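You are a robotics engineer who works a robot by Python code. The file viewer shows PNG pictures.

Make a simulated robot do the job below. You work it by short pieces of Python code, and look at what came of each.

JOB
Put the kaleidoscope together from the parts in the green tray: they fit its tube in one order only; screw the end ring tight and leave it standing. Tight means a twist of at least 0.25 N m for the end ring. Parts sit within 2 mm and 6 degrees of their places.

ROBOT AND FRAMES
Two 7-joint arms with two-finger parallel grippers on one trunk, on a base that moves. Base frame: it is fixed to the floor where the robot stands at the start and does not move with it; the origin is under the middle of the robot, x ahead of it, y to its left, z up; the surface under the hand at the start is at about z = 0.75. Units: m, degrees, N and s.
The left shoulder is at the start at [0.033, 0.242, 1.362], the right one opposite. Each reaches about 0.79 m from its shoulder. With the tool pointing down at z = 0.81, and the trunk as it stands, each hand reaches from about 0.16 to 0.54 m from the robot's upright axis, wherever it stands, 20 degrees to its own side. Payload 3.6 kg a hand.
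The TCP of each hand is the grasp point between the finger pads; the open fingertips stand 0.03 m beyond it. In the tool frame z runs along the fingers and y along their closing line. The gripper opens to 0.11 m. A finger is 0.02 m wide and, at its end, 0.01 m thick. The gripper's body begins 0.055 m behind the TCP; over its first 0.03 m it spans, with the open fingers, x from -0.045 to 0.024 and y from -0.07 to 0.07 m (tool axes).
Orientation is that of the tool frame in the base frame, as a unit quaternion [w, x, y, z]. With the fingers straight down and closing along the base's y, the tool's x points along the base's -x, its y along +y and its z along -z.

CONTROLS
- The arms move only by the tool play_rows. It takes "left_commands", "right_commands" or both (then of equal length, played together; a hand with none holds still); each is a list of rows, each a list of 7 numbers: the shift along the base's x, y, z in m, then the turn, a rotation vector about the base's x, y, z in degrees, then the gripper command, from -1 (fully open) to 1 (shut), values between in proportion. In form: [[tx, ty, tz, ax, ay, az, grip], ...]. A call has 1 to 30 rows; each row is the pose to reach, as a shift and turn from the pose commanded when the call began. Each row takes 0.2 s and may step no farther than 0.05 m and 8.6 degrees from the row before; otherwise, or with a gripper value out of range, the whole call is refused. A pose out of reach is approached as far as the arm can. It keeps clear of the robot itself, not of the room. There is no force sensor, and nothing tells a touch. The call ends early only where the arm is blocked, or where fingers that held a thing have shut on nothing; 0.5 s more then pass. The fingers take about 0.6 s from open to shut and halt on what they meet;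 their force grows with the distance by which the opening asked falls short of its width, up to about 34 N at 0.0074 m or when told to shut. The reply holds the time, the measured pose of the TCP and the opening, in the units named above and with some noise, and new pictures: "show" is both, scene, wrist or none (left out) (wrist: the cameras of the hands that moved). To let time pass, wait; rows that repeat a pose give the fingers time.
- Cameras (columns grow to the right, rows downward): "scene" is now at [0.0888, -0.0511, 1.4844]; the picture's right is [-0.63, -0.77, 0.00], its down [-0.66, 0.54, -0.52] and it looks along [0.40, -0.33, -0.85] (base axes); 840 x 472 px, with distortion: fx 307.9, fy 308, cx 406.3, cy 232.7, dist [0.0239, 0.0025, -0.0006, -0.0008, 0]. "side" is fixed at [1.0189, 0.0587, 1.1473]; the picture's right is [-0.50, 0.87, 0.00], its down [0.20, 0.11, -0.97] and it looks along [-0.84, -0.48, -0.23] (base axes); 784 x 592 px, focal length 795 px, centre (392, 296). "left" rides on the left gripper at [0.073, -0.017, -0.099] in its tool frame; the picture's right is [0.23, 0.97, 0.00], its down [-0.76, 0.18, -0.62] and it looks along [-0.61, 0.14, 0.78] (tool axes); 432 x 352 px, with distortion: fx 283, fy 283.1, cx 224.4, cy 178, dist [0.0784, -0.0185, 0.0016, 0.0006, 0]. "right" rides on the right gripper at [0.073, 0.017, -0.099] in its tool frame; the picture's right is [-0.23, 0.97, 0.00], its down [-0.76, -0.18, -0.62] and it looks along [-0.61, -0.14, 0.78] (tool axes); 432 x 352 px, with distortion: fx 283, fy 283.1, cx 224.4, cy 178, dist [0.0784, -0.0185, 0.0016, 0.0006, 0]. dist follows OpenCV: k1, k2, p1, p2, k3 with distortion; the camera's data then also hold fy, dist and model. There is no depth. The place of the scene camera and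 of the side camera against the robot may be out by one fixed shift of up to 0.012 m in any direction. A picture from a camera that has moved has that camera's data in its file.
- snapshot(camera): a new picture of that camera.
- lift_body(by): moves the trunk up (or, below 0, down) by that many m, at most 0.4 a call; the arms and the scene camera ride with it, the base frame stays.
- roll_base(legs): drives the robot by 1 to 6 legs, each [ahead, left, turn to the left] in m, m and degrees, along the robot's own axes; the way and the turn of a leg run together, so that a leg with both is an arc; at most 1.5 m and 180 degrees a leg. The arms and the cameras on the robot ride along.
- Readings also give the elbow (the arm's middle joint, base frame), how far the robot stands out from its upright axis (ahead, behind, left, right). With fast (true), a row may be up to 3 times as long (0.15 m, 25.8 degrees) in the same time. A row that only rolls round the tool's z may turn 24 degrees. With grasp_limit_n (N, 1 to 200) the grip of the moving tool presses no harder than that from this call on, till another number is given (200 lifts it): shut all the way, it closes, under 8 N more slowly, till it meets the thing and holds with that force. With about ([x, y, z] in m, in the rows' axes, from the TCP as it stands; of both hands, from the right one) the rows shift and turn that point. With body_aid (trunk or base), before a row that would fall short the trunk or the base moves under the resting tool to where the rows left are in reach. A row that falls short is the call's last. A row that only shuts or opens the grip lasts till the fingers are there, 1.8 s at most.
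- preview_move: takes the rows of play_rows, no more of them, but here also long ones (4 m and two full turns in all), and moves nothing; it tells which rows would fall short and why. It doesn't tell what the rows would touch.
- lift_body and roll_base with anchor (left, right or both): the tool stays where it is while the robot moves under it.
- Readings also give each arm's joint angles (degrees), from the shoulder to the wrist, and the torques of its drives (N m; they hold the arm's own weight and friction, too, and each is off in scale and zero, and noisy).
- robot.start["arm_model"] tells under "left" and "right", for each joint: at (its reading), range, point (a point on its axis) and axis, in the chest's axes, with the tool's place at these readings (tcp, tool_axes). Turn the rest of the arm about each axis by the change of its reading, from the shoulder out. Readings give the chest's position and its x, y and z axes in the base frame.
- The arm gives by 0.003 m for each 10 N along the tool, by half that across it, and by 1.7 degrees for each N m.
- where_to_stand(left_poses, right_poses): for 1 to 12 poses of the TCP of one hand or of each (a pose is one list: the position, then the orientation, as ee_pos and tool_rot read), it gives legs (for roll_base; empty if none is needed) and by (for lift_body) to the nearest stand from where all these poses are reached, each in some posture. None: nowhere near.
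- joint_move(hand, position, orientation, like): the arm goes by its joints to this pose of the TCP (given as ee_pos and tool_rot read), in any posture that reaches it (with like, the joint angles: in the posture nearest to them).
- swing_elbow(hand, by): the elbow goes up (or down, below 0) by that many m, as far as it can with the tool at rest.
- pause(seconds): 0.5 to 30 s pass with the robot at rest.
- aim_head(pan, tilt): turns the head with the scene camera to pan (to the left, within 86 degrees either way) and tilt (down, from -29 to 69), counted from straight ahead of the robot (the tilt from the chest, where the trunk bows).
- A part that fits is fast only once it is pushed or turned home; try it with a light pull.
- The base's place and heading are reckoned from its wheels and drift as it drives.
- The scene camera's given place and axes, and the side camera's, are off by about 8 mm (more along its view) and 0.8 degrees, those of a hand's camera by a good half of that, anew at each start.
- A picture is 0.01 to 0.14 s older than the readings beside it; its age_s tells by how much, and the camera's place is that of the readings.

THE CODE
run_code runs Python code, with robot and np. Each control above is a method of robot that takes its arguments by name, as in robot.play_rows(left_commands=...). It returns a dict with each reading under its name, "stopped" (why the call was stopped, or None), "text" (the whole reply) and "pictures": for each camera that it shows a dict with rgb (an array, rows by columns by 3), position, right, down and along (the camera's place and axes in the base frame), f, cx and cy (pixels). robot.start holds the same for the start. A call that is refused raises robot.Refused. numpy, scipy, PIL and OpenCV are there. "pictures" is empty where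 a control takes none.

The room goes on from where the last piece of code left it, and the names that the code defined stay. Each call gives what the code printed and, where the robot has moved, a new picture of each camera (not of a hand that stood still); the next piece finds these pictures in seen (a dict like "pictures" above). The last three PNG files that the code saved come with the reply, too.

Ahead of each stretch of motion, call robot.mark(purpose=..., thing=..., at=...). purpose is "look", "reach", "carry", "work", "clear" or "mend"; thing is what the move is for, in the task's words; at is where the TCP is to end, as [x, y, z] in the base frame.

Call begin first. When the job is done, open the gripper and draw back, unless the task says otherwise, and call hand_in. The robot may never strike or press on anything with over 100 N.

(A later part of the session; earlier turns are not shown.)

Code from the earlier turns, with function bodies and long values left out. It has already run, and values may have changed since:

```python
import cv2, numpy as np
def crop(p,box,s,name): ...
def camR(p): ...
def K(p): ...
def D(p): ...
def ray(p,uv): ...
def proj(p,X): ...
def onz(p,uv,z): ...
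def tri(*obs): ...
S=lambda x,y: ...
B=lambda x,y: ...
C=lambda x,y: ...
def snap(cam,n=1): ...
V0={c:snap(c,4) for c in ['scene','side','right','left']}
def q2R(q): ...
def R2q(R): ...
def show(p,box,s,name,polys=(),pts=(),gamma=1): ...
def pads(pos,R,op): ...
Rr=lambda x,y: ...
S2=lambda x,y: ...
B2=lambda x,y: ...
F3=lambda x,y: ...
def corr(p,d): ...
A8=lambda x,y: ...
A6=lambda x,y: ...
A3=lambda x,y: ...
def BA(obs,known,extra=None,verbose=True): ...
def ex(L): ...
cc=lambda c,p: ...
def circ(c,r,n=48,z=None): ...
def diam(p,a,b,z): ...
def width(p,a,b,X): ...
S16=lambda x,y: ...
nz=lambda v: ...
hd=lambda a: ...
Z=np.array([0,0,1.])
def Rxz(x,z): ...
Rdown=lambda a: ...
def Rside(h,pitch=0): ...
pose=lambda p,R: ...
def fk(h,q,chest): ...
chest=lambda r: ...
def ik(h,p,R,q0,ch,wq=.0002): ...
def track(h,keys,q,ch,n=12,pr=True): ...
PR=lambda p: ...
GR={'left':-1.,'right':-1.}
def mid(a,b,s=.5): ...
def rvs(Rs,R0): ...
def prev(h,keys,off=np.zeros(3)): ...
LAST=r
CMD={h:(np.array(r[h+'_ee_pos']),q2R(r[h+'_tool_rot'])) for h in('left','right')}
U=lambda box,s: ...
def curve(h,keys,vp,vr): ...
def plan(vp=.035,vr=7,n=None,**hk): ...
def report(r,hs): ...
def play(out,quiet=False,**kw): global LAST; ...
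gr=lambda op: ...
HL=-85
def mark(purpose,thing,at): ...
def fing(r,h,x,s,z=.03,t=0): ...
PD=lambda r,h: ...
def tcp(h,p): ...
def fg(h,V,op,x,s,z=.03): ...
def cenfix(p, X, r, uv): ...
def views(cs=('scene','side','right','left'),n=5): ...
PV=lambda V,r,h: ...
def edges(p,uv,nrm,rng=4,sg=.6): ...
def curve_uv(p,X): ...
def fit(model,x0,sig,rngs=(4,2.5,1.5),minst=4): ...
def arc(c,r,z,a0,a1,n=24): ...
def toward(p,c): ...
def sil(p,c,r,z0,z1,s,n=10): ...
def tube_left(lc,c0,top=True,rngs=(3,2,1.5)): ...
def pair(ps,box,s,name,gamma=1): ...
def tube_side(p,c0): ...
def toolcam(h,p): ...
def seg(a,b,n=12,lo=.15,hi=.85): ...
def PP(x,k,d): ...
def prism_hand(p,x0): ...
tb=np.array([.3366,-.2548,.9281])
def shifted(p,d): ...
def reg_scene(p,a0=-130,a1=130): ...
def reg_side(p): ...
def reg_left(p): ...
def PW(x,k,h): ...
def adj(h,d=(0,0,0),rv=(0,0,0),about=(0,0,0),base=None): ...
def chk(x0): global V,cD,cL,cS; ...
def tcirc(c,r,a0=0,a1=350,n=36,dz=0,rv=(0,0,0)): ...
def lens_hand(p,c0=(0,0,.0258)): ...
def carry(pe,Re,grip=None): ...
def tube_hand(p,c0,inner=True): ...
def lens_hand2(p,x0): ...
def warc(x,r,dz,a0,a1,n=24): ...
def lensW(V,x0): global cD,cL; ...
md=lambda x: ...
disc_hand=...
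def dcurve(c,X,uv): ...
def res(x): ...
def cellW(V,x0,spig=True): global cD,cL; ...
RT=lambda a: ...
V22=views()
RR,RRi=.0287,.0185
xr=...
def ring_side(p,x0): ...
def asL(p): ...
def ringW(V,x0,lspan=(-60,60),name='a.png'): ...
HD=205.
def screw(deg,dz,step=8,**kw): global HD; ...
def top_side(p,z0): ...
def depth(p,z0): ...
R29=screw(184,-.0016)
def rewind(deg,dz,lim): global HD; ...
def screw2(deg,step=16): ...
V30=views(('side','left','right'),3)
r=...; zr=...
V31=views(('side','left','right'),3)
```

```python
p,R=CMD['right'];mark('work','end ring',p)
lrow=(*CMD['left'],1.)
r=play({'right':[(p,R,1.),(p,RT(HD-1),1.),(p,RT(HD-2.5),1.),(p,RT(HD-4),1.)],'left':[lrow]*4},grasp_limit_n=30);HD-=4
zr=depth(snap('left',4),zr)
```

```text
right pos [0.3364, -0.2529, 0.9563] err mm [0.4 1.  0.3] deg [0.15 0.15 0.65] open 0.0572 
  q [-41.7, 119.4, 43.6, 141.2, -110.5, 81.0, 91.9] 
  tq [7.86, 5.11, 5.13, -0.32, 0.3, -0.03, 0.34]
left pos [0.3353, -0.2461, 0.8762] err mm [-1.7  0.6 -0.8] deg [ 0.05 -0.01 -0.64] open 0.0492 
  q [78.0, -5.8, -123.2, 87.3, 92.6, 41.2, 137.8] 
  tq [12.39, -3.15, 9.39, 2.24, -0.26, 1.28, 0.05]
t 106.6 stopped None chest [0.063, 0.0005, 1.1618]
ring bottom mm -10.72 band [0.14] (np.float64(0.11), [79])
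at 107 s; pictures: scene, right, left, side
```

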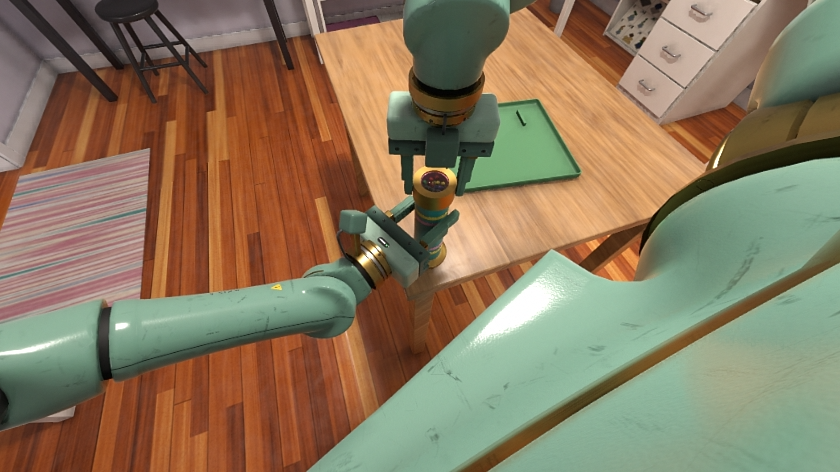

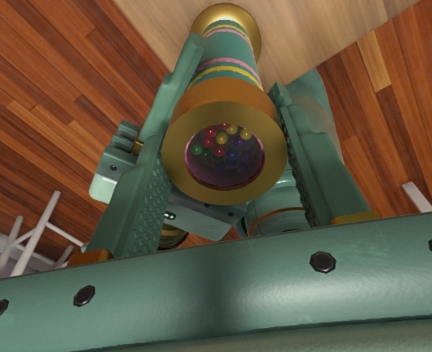

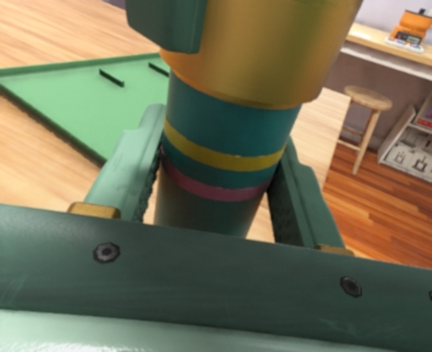

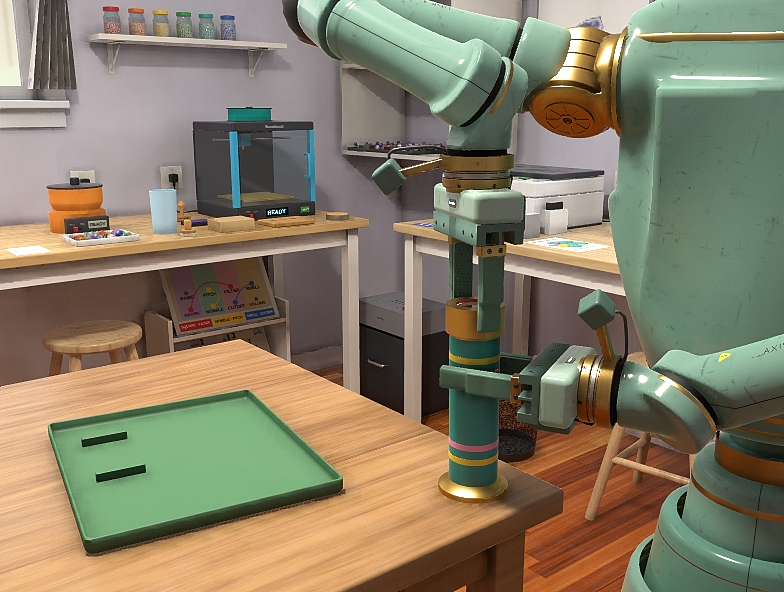

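```python
Va=views(('right','scene'),3)
r=screw(6,0,2);zr=depth(snap('left',4),zr)
Vb=views(('right','scene','side'),3)
pair([V31['right'],Va['right'],Vb['right']],(180,115,270,195),6,'a.png',gamma=.6)
pair([V0['side'],V22['side'],Vb['side']],(425,285,520,510),4,'b.png')
print(tube_side(cc('side',Vb['side']),tb))
```

```text
right pos [0.3365, -0.2529, 0.9566] err mm [0.5 1.  0.6] deg [0.21 0.23 0.23] open 0.0563 
  q [-43.2, 118.8, 45.3, 141.1, -111.1, 82.3, 97.9] 
  tq [8.62, 5.25, 5.94, -0.64, 0.07, -0.11, 0.14]
t 107.8 stopped None chest [0.0628, 0.0005, 1.1623]
left q [77.8, -5.8, -123.1, 87.3, 93.4, 41.4, 136.9] tq [11.82, -2.96, 8.03, 2.24, -0.38, 0.82, -0.01] rot [0.15 0.22 0.16]
ring bottom mm -10.71 band [0.14] (np.float64(0.12), [79])
[array([-0.05, 24.85]), array([ 1.1 , 25.54]), array([ 2.01, 24.72])]
at 108 s; pictures: scene, right, side, a.png, b.png
```

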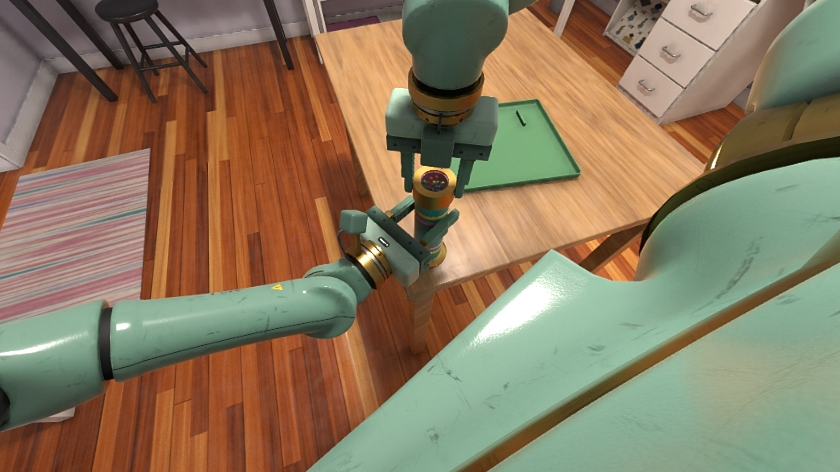

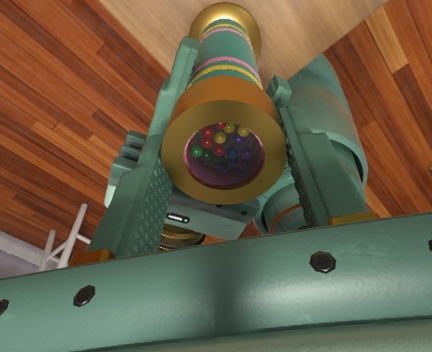

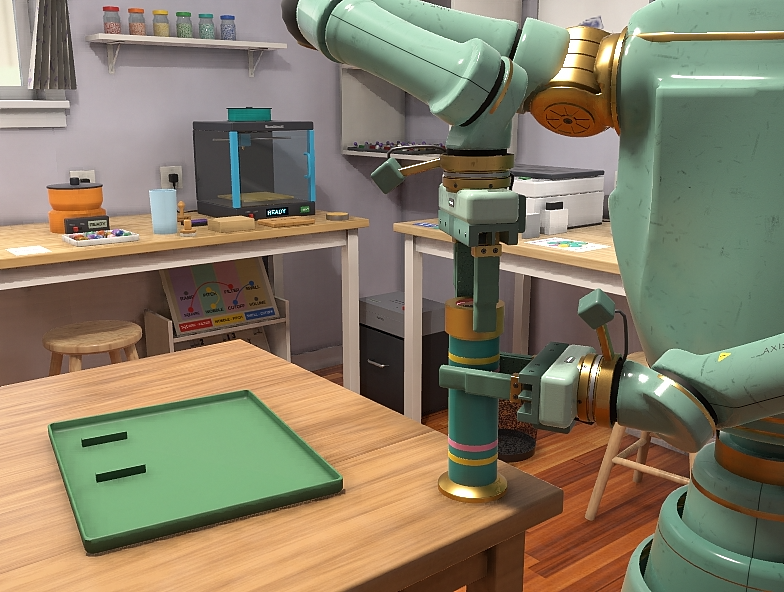

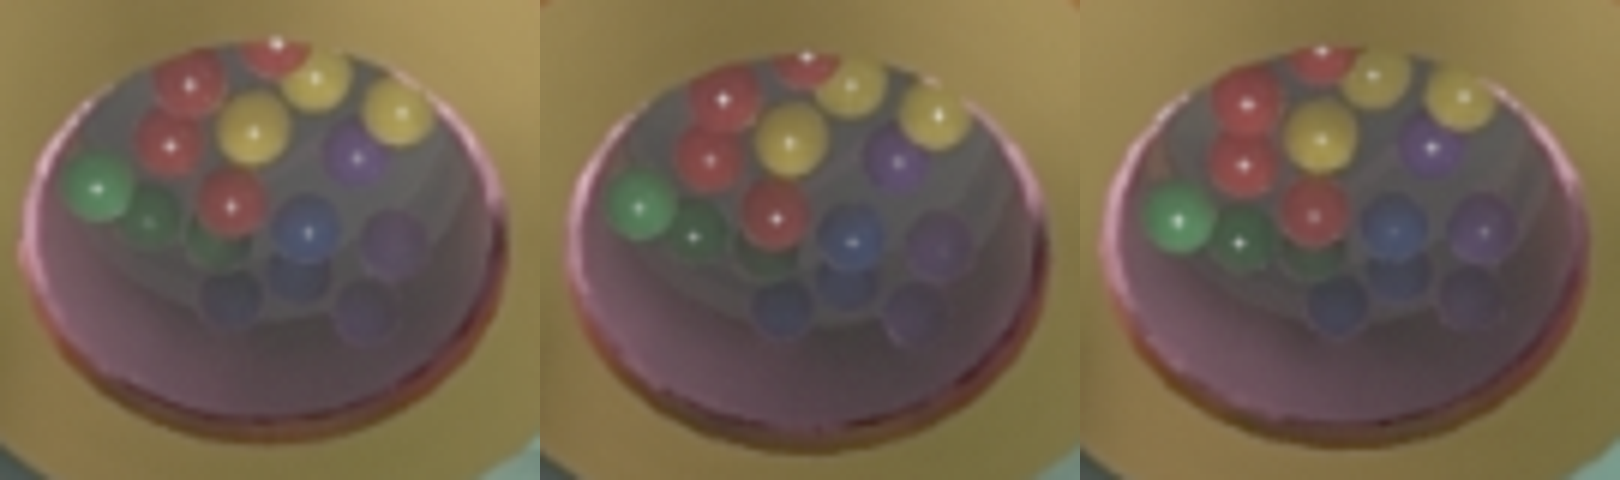

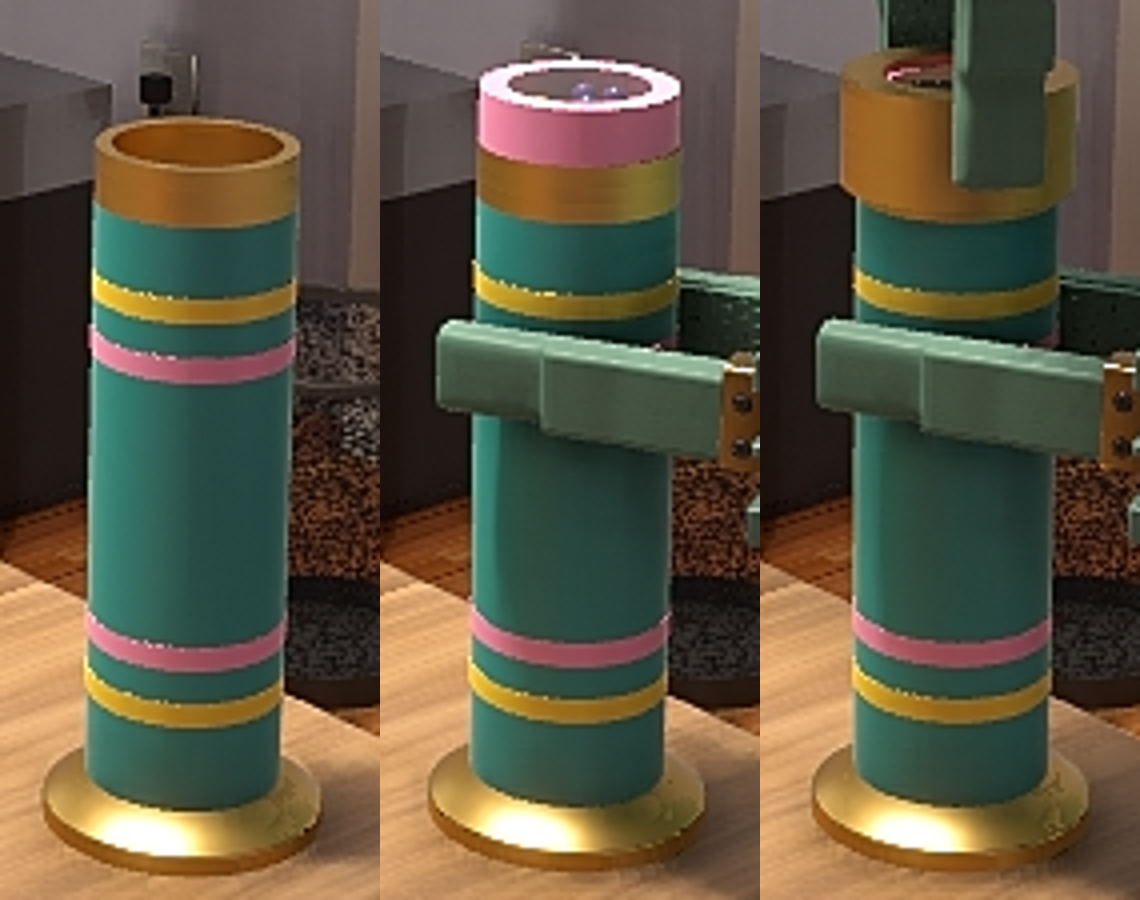

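```python
print(LAST['left_opening'],R29['left_opening'])
for d in(5,1.3,1,1):
    r=screw(d,0,2);print('left opening',r['left_opening'])
    if r['stopped'] or r['right_joint torques'][6]>.48:break
zr=depth(snap('left',4),zr)
Vc=views(('right','scene','side'),3)
pair([V22['scene'],Va['scene'],Vb['scene'],Vc['scene']],(415,165,453,200),10,'a.png',gamma=.6)
```

```text
0.0492 0.0484
right pos [0.336, -0.2528, 0.9562] err mm [0.  1.1 0.2] deg [-0.04 -0.31  1.02] open 0.0556 
  q [-43.4, 118.8, 45.4, 141.4, -111.8, 82.4, 102.6] 
  tq [8.7, 4.73, 5.49, -0.56, -0.07, 0.02, 0.49]
t 108.7 stopped None chest [0.0628, 0.0006, 1.1623]
left q [78.0, -5.8, -123.3, 87.1, 92.2, 41.2, 138.3] tq [12.81, -3.3, 8.61, 2.38, -0.37, 1.16, 0.06] rot [ 0.1   0.04 -0.82]
left opening 0.0492
ring bottom mm -10.73 band [0.13] (np.float64(0.1), [78])
at 109 s; pictures: scene, right, side, a.png
```

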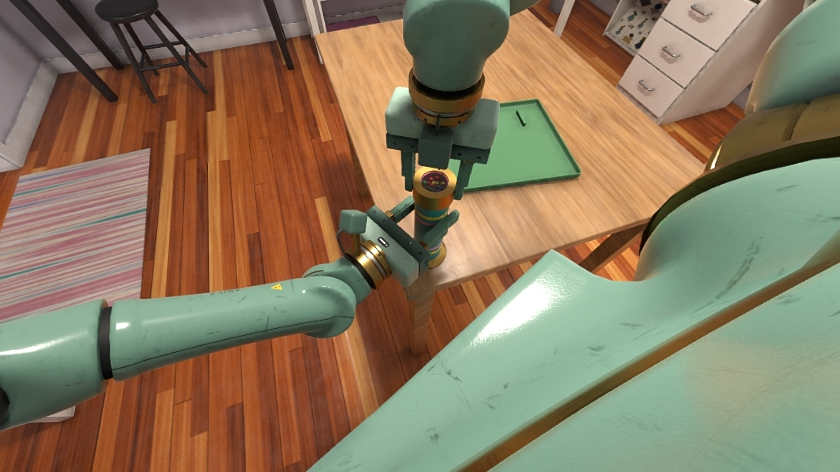

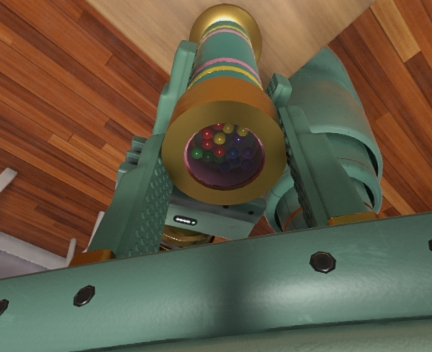

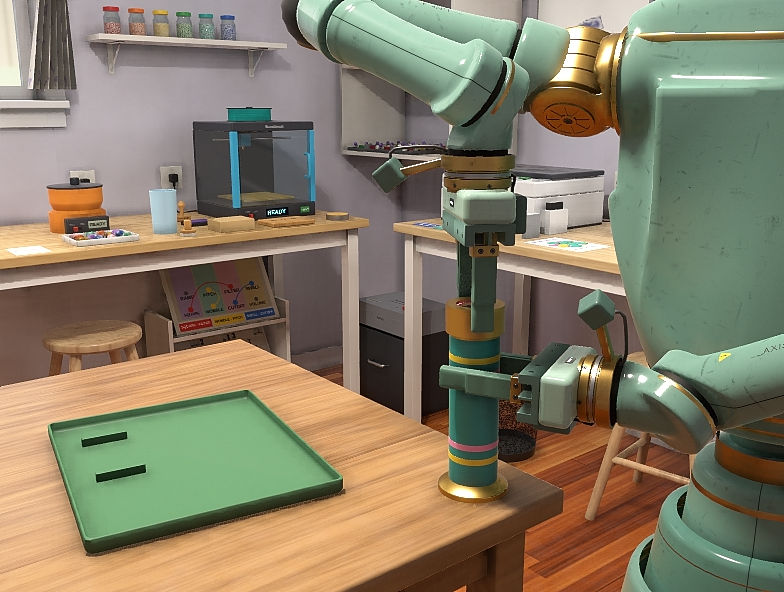

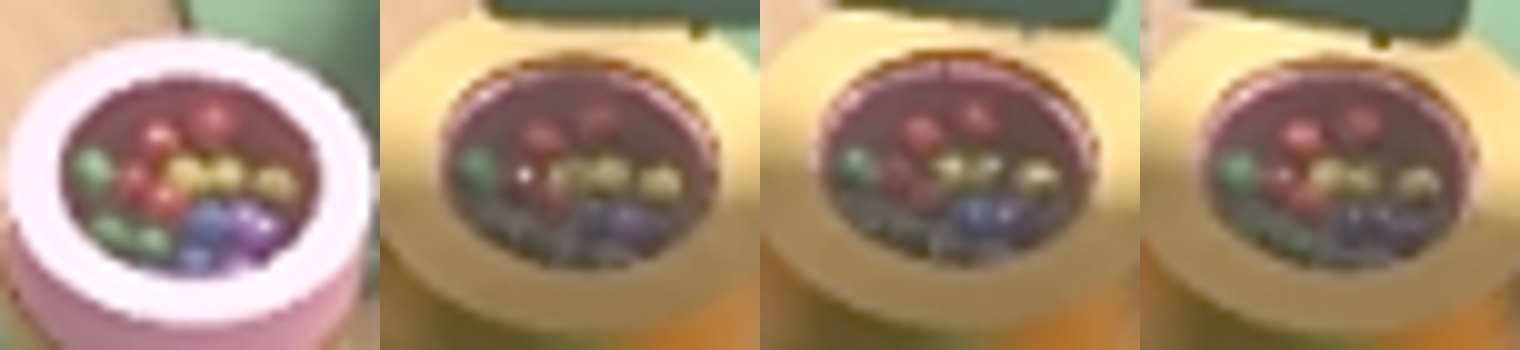

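```python
p,R=CMD['right'];pl_,Rl=CMD['left']
pend=p+[.02,-.15,.07];lend=pl_-hd(HL)*.12+[.01,0,.015]
print(prev('right',[(p+[.001,0,.035],R),(pend,R)]),prev('left',[(pl_-hd(HL)*.06,Rl),(lend,Rl)]))
mark('clear','kaleidoscope',pend)
l1=pl_-[0,0,.001]
pre={'right':[(p,R,gr(.066)),(p+[0,0,.004],R,gr(.08)),(p+[0,0,.014],R,gr(.09)),(p+[.001,0,.028],R,gr(.09))],
     'left':[(pl_,Rl,1.),(l1,Rl,1.),(l1,Rl,1.),(l1,Rl,gr(.056))]}
sv=(dict(CMD),dict(GR))
for h in pre: CMD[h]=pre[h][-1][:2];GR[h]=pre[h][-1][2]
o=plan(n=11,right=[(p+[.004,-.02,.05],R),(pend,R)])
ol=plan(n=8,left=[(l1-hd(HL)*.06,Rl),(lend,Rl)])['left']
o['left']=[(l1,Rl,gr(.066)),(l1,Rl,gr(.078)),(l1-hd(HL)*.002,Rl,gr(.09))]+[(k[0],k[1],gr(.09)) for k in ol]
CMD.update(sv[0]);GR.update(sv[1])
R32=play({h:pre[h]+o[h] for h in pre})
V32=views()
print(tube_side(cc('side',V32['side']),tb));top_side(V32['side'],.016)
pair([V0['side'],V32['side']],(425,285,520,510),5,'a.png');crop(V32['scene'],(395,155,475,275),8,'b.png')
```

```text
every row is in reach every row is in reach
right pos [0.356, -0.4037, 1.0254] err mm [ 0.   0.2 -0.6] deg [ 0.16 -0.16  0.1 ] open 0.0897 
  q [-15.4, 90.7, 36.3, 126.2, -124.3, 121.5, 49.3] 
  tq [6.75, 11.52, 6.78, -0.4, -0.05, 0.02, 0.01]
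left pos [0.3348, -0.1268, 0.893] err mm [-1.8  0.3  1. ] deg [-0.02  0.27  0.1 ] open 0.0895 
  q [82.9, 14.4, -127.1, 107.9, 85.8, 44.7, 135.0] 
  tq [11.36, -1.21, 6.64, 2.28, -0.43, 0.6, 0.11]
t 112.4 stopped None chest [0.0616, 0.0008, 1.1632]
[array([ 0.87, 24.77]), array([ 1.57, 25.31]), array([ 1.45, 25.26])]
ring top [ 1.2405 16.1501] (np.float64(0.15), [36]) tube [ 1.0208 -0.7283]
at 112 s; pictures: scene, right, left, side, a.png, b.png
```

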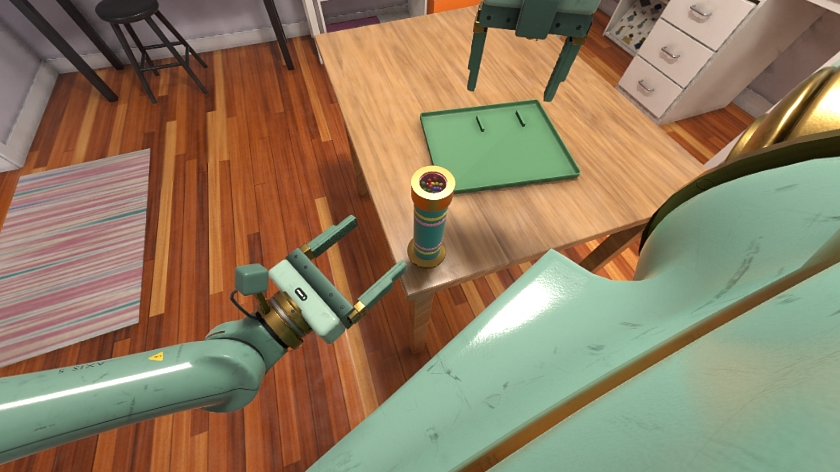

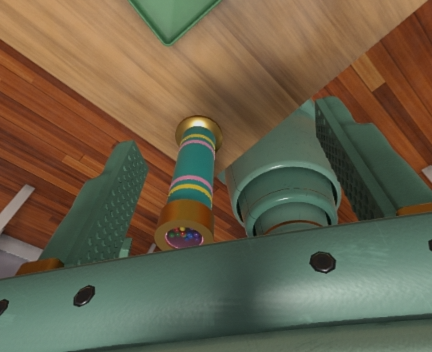

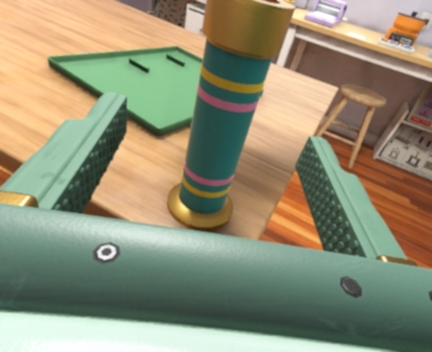

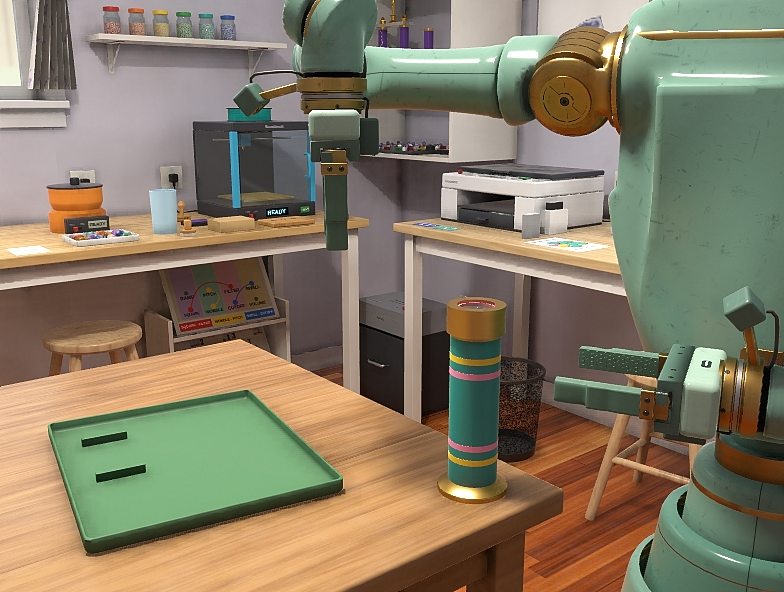

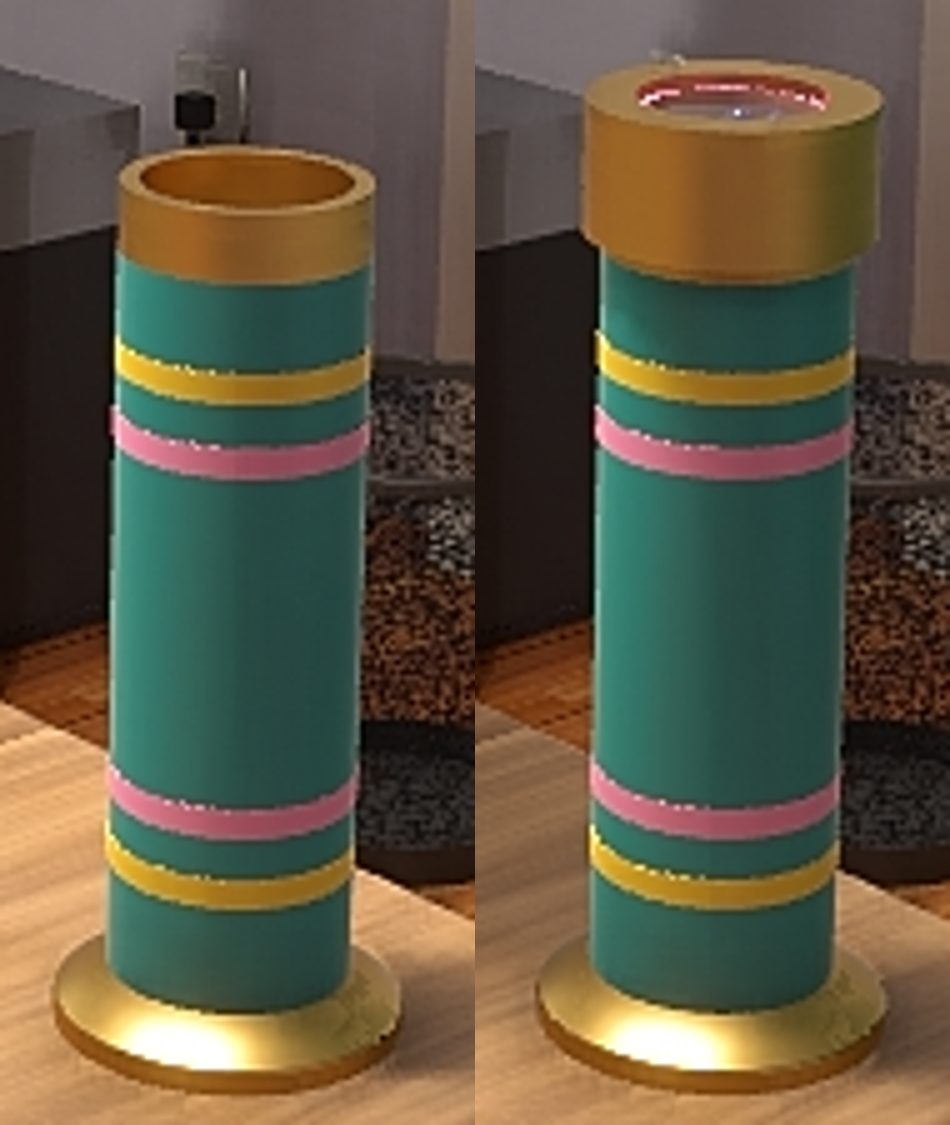

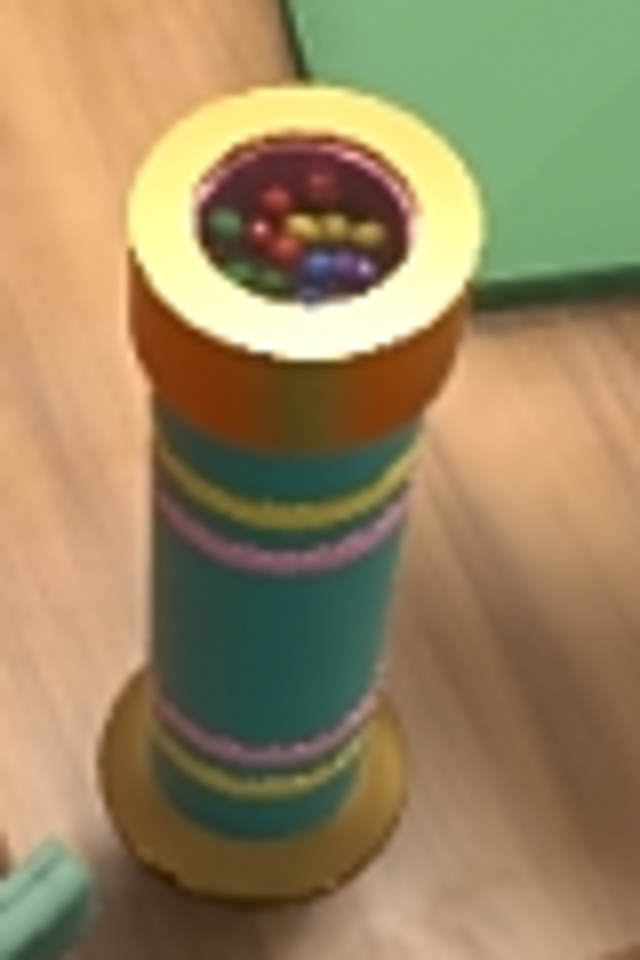

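Request:
hand_in()

```text
Handed in.
```

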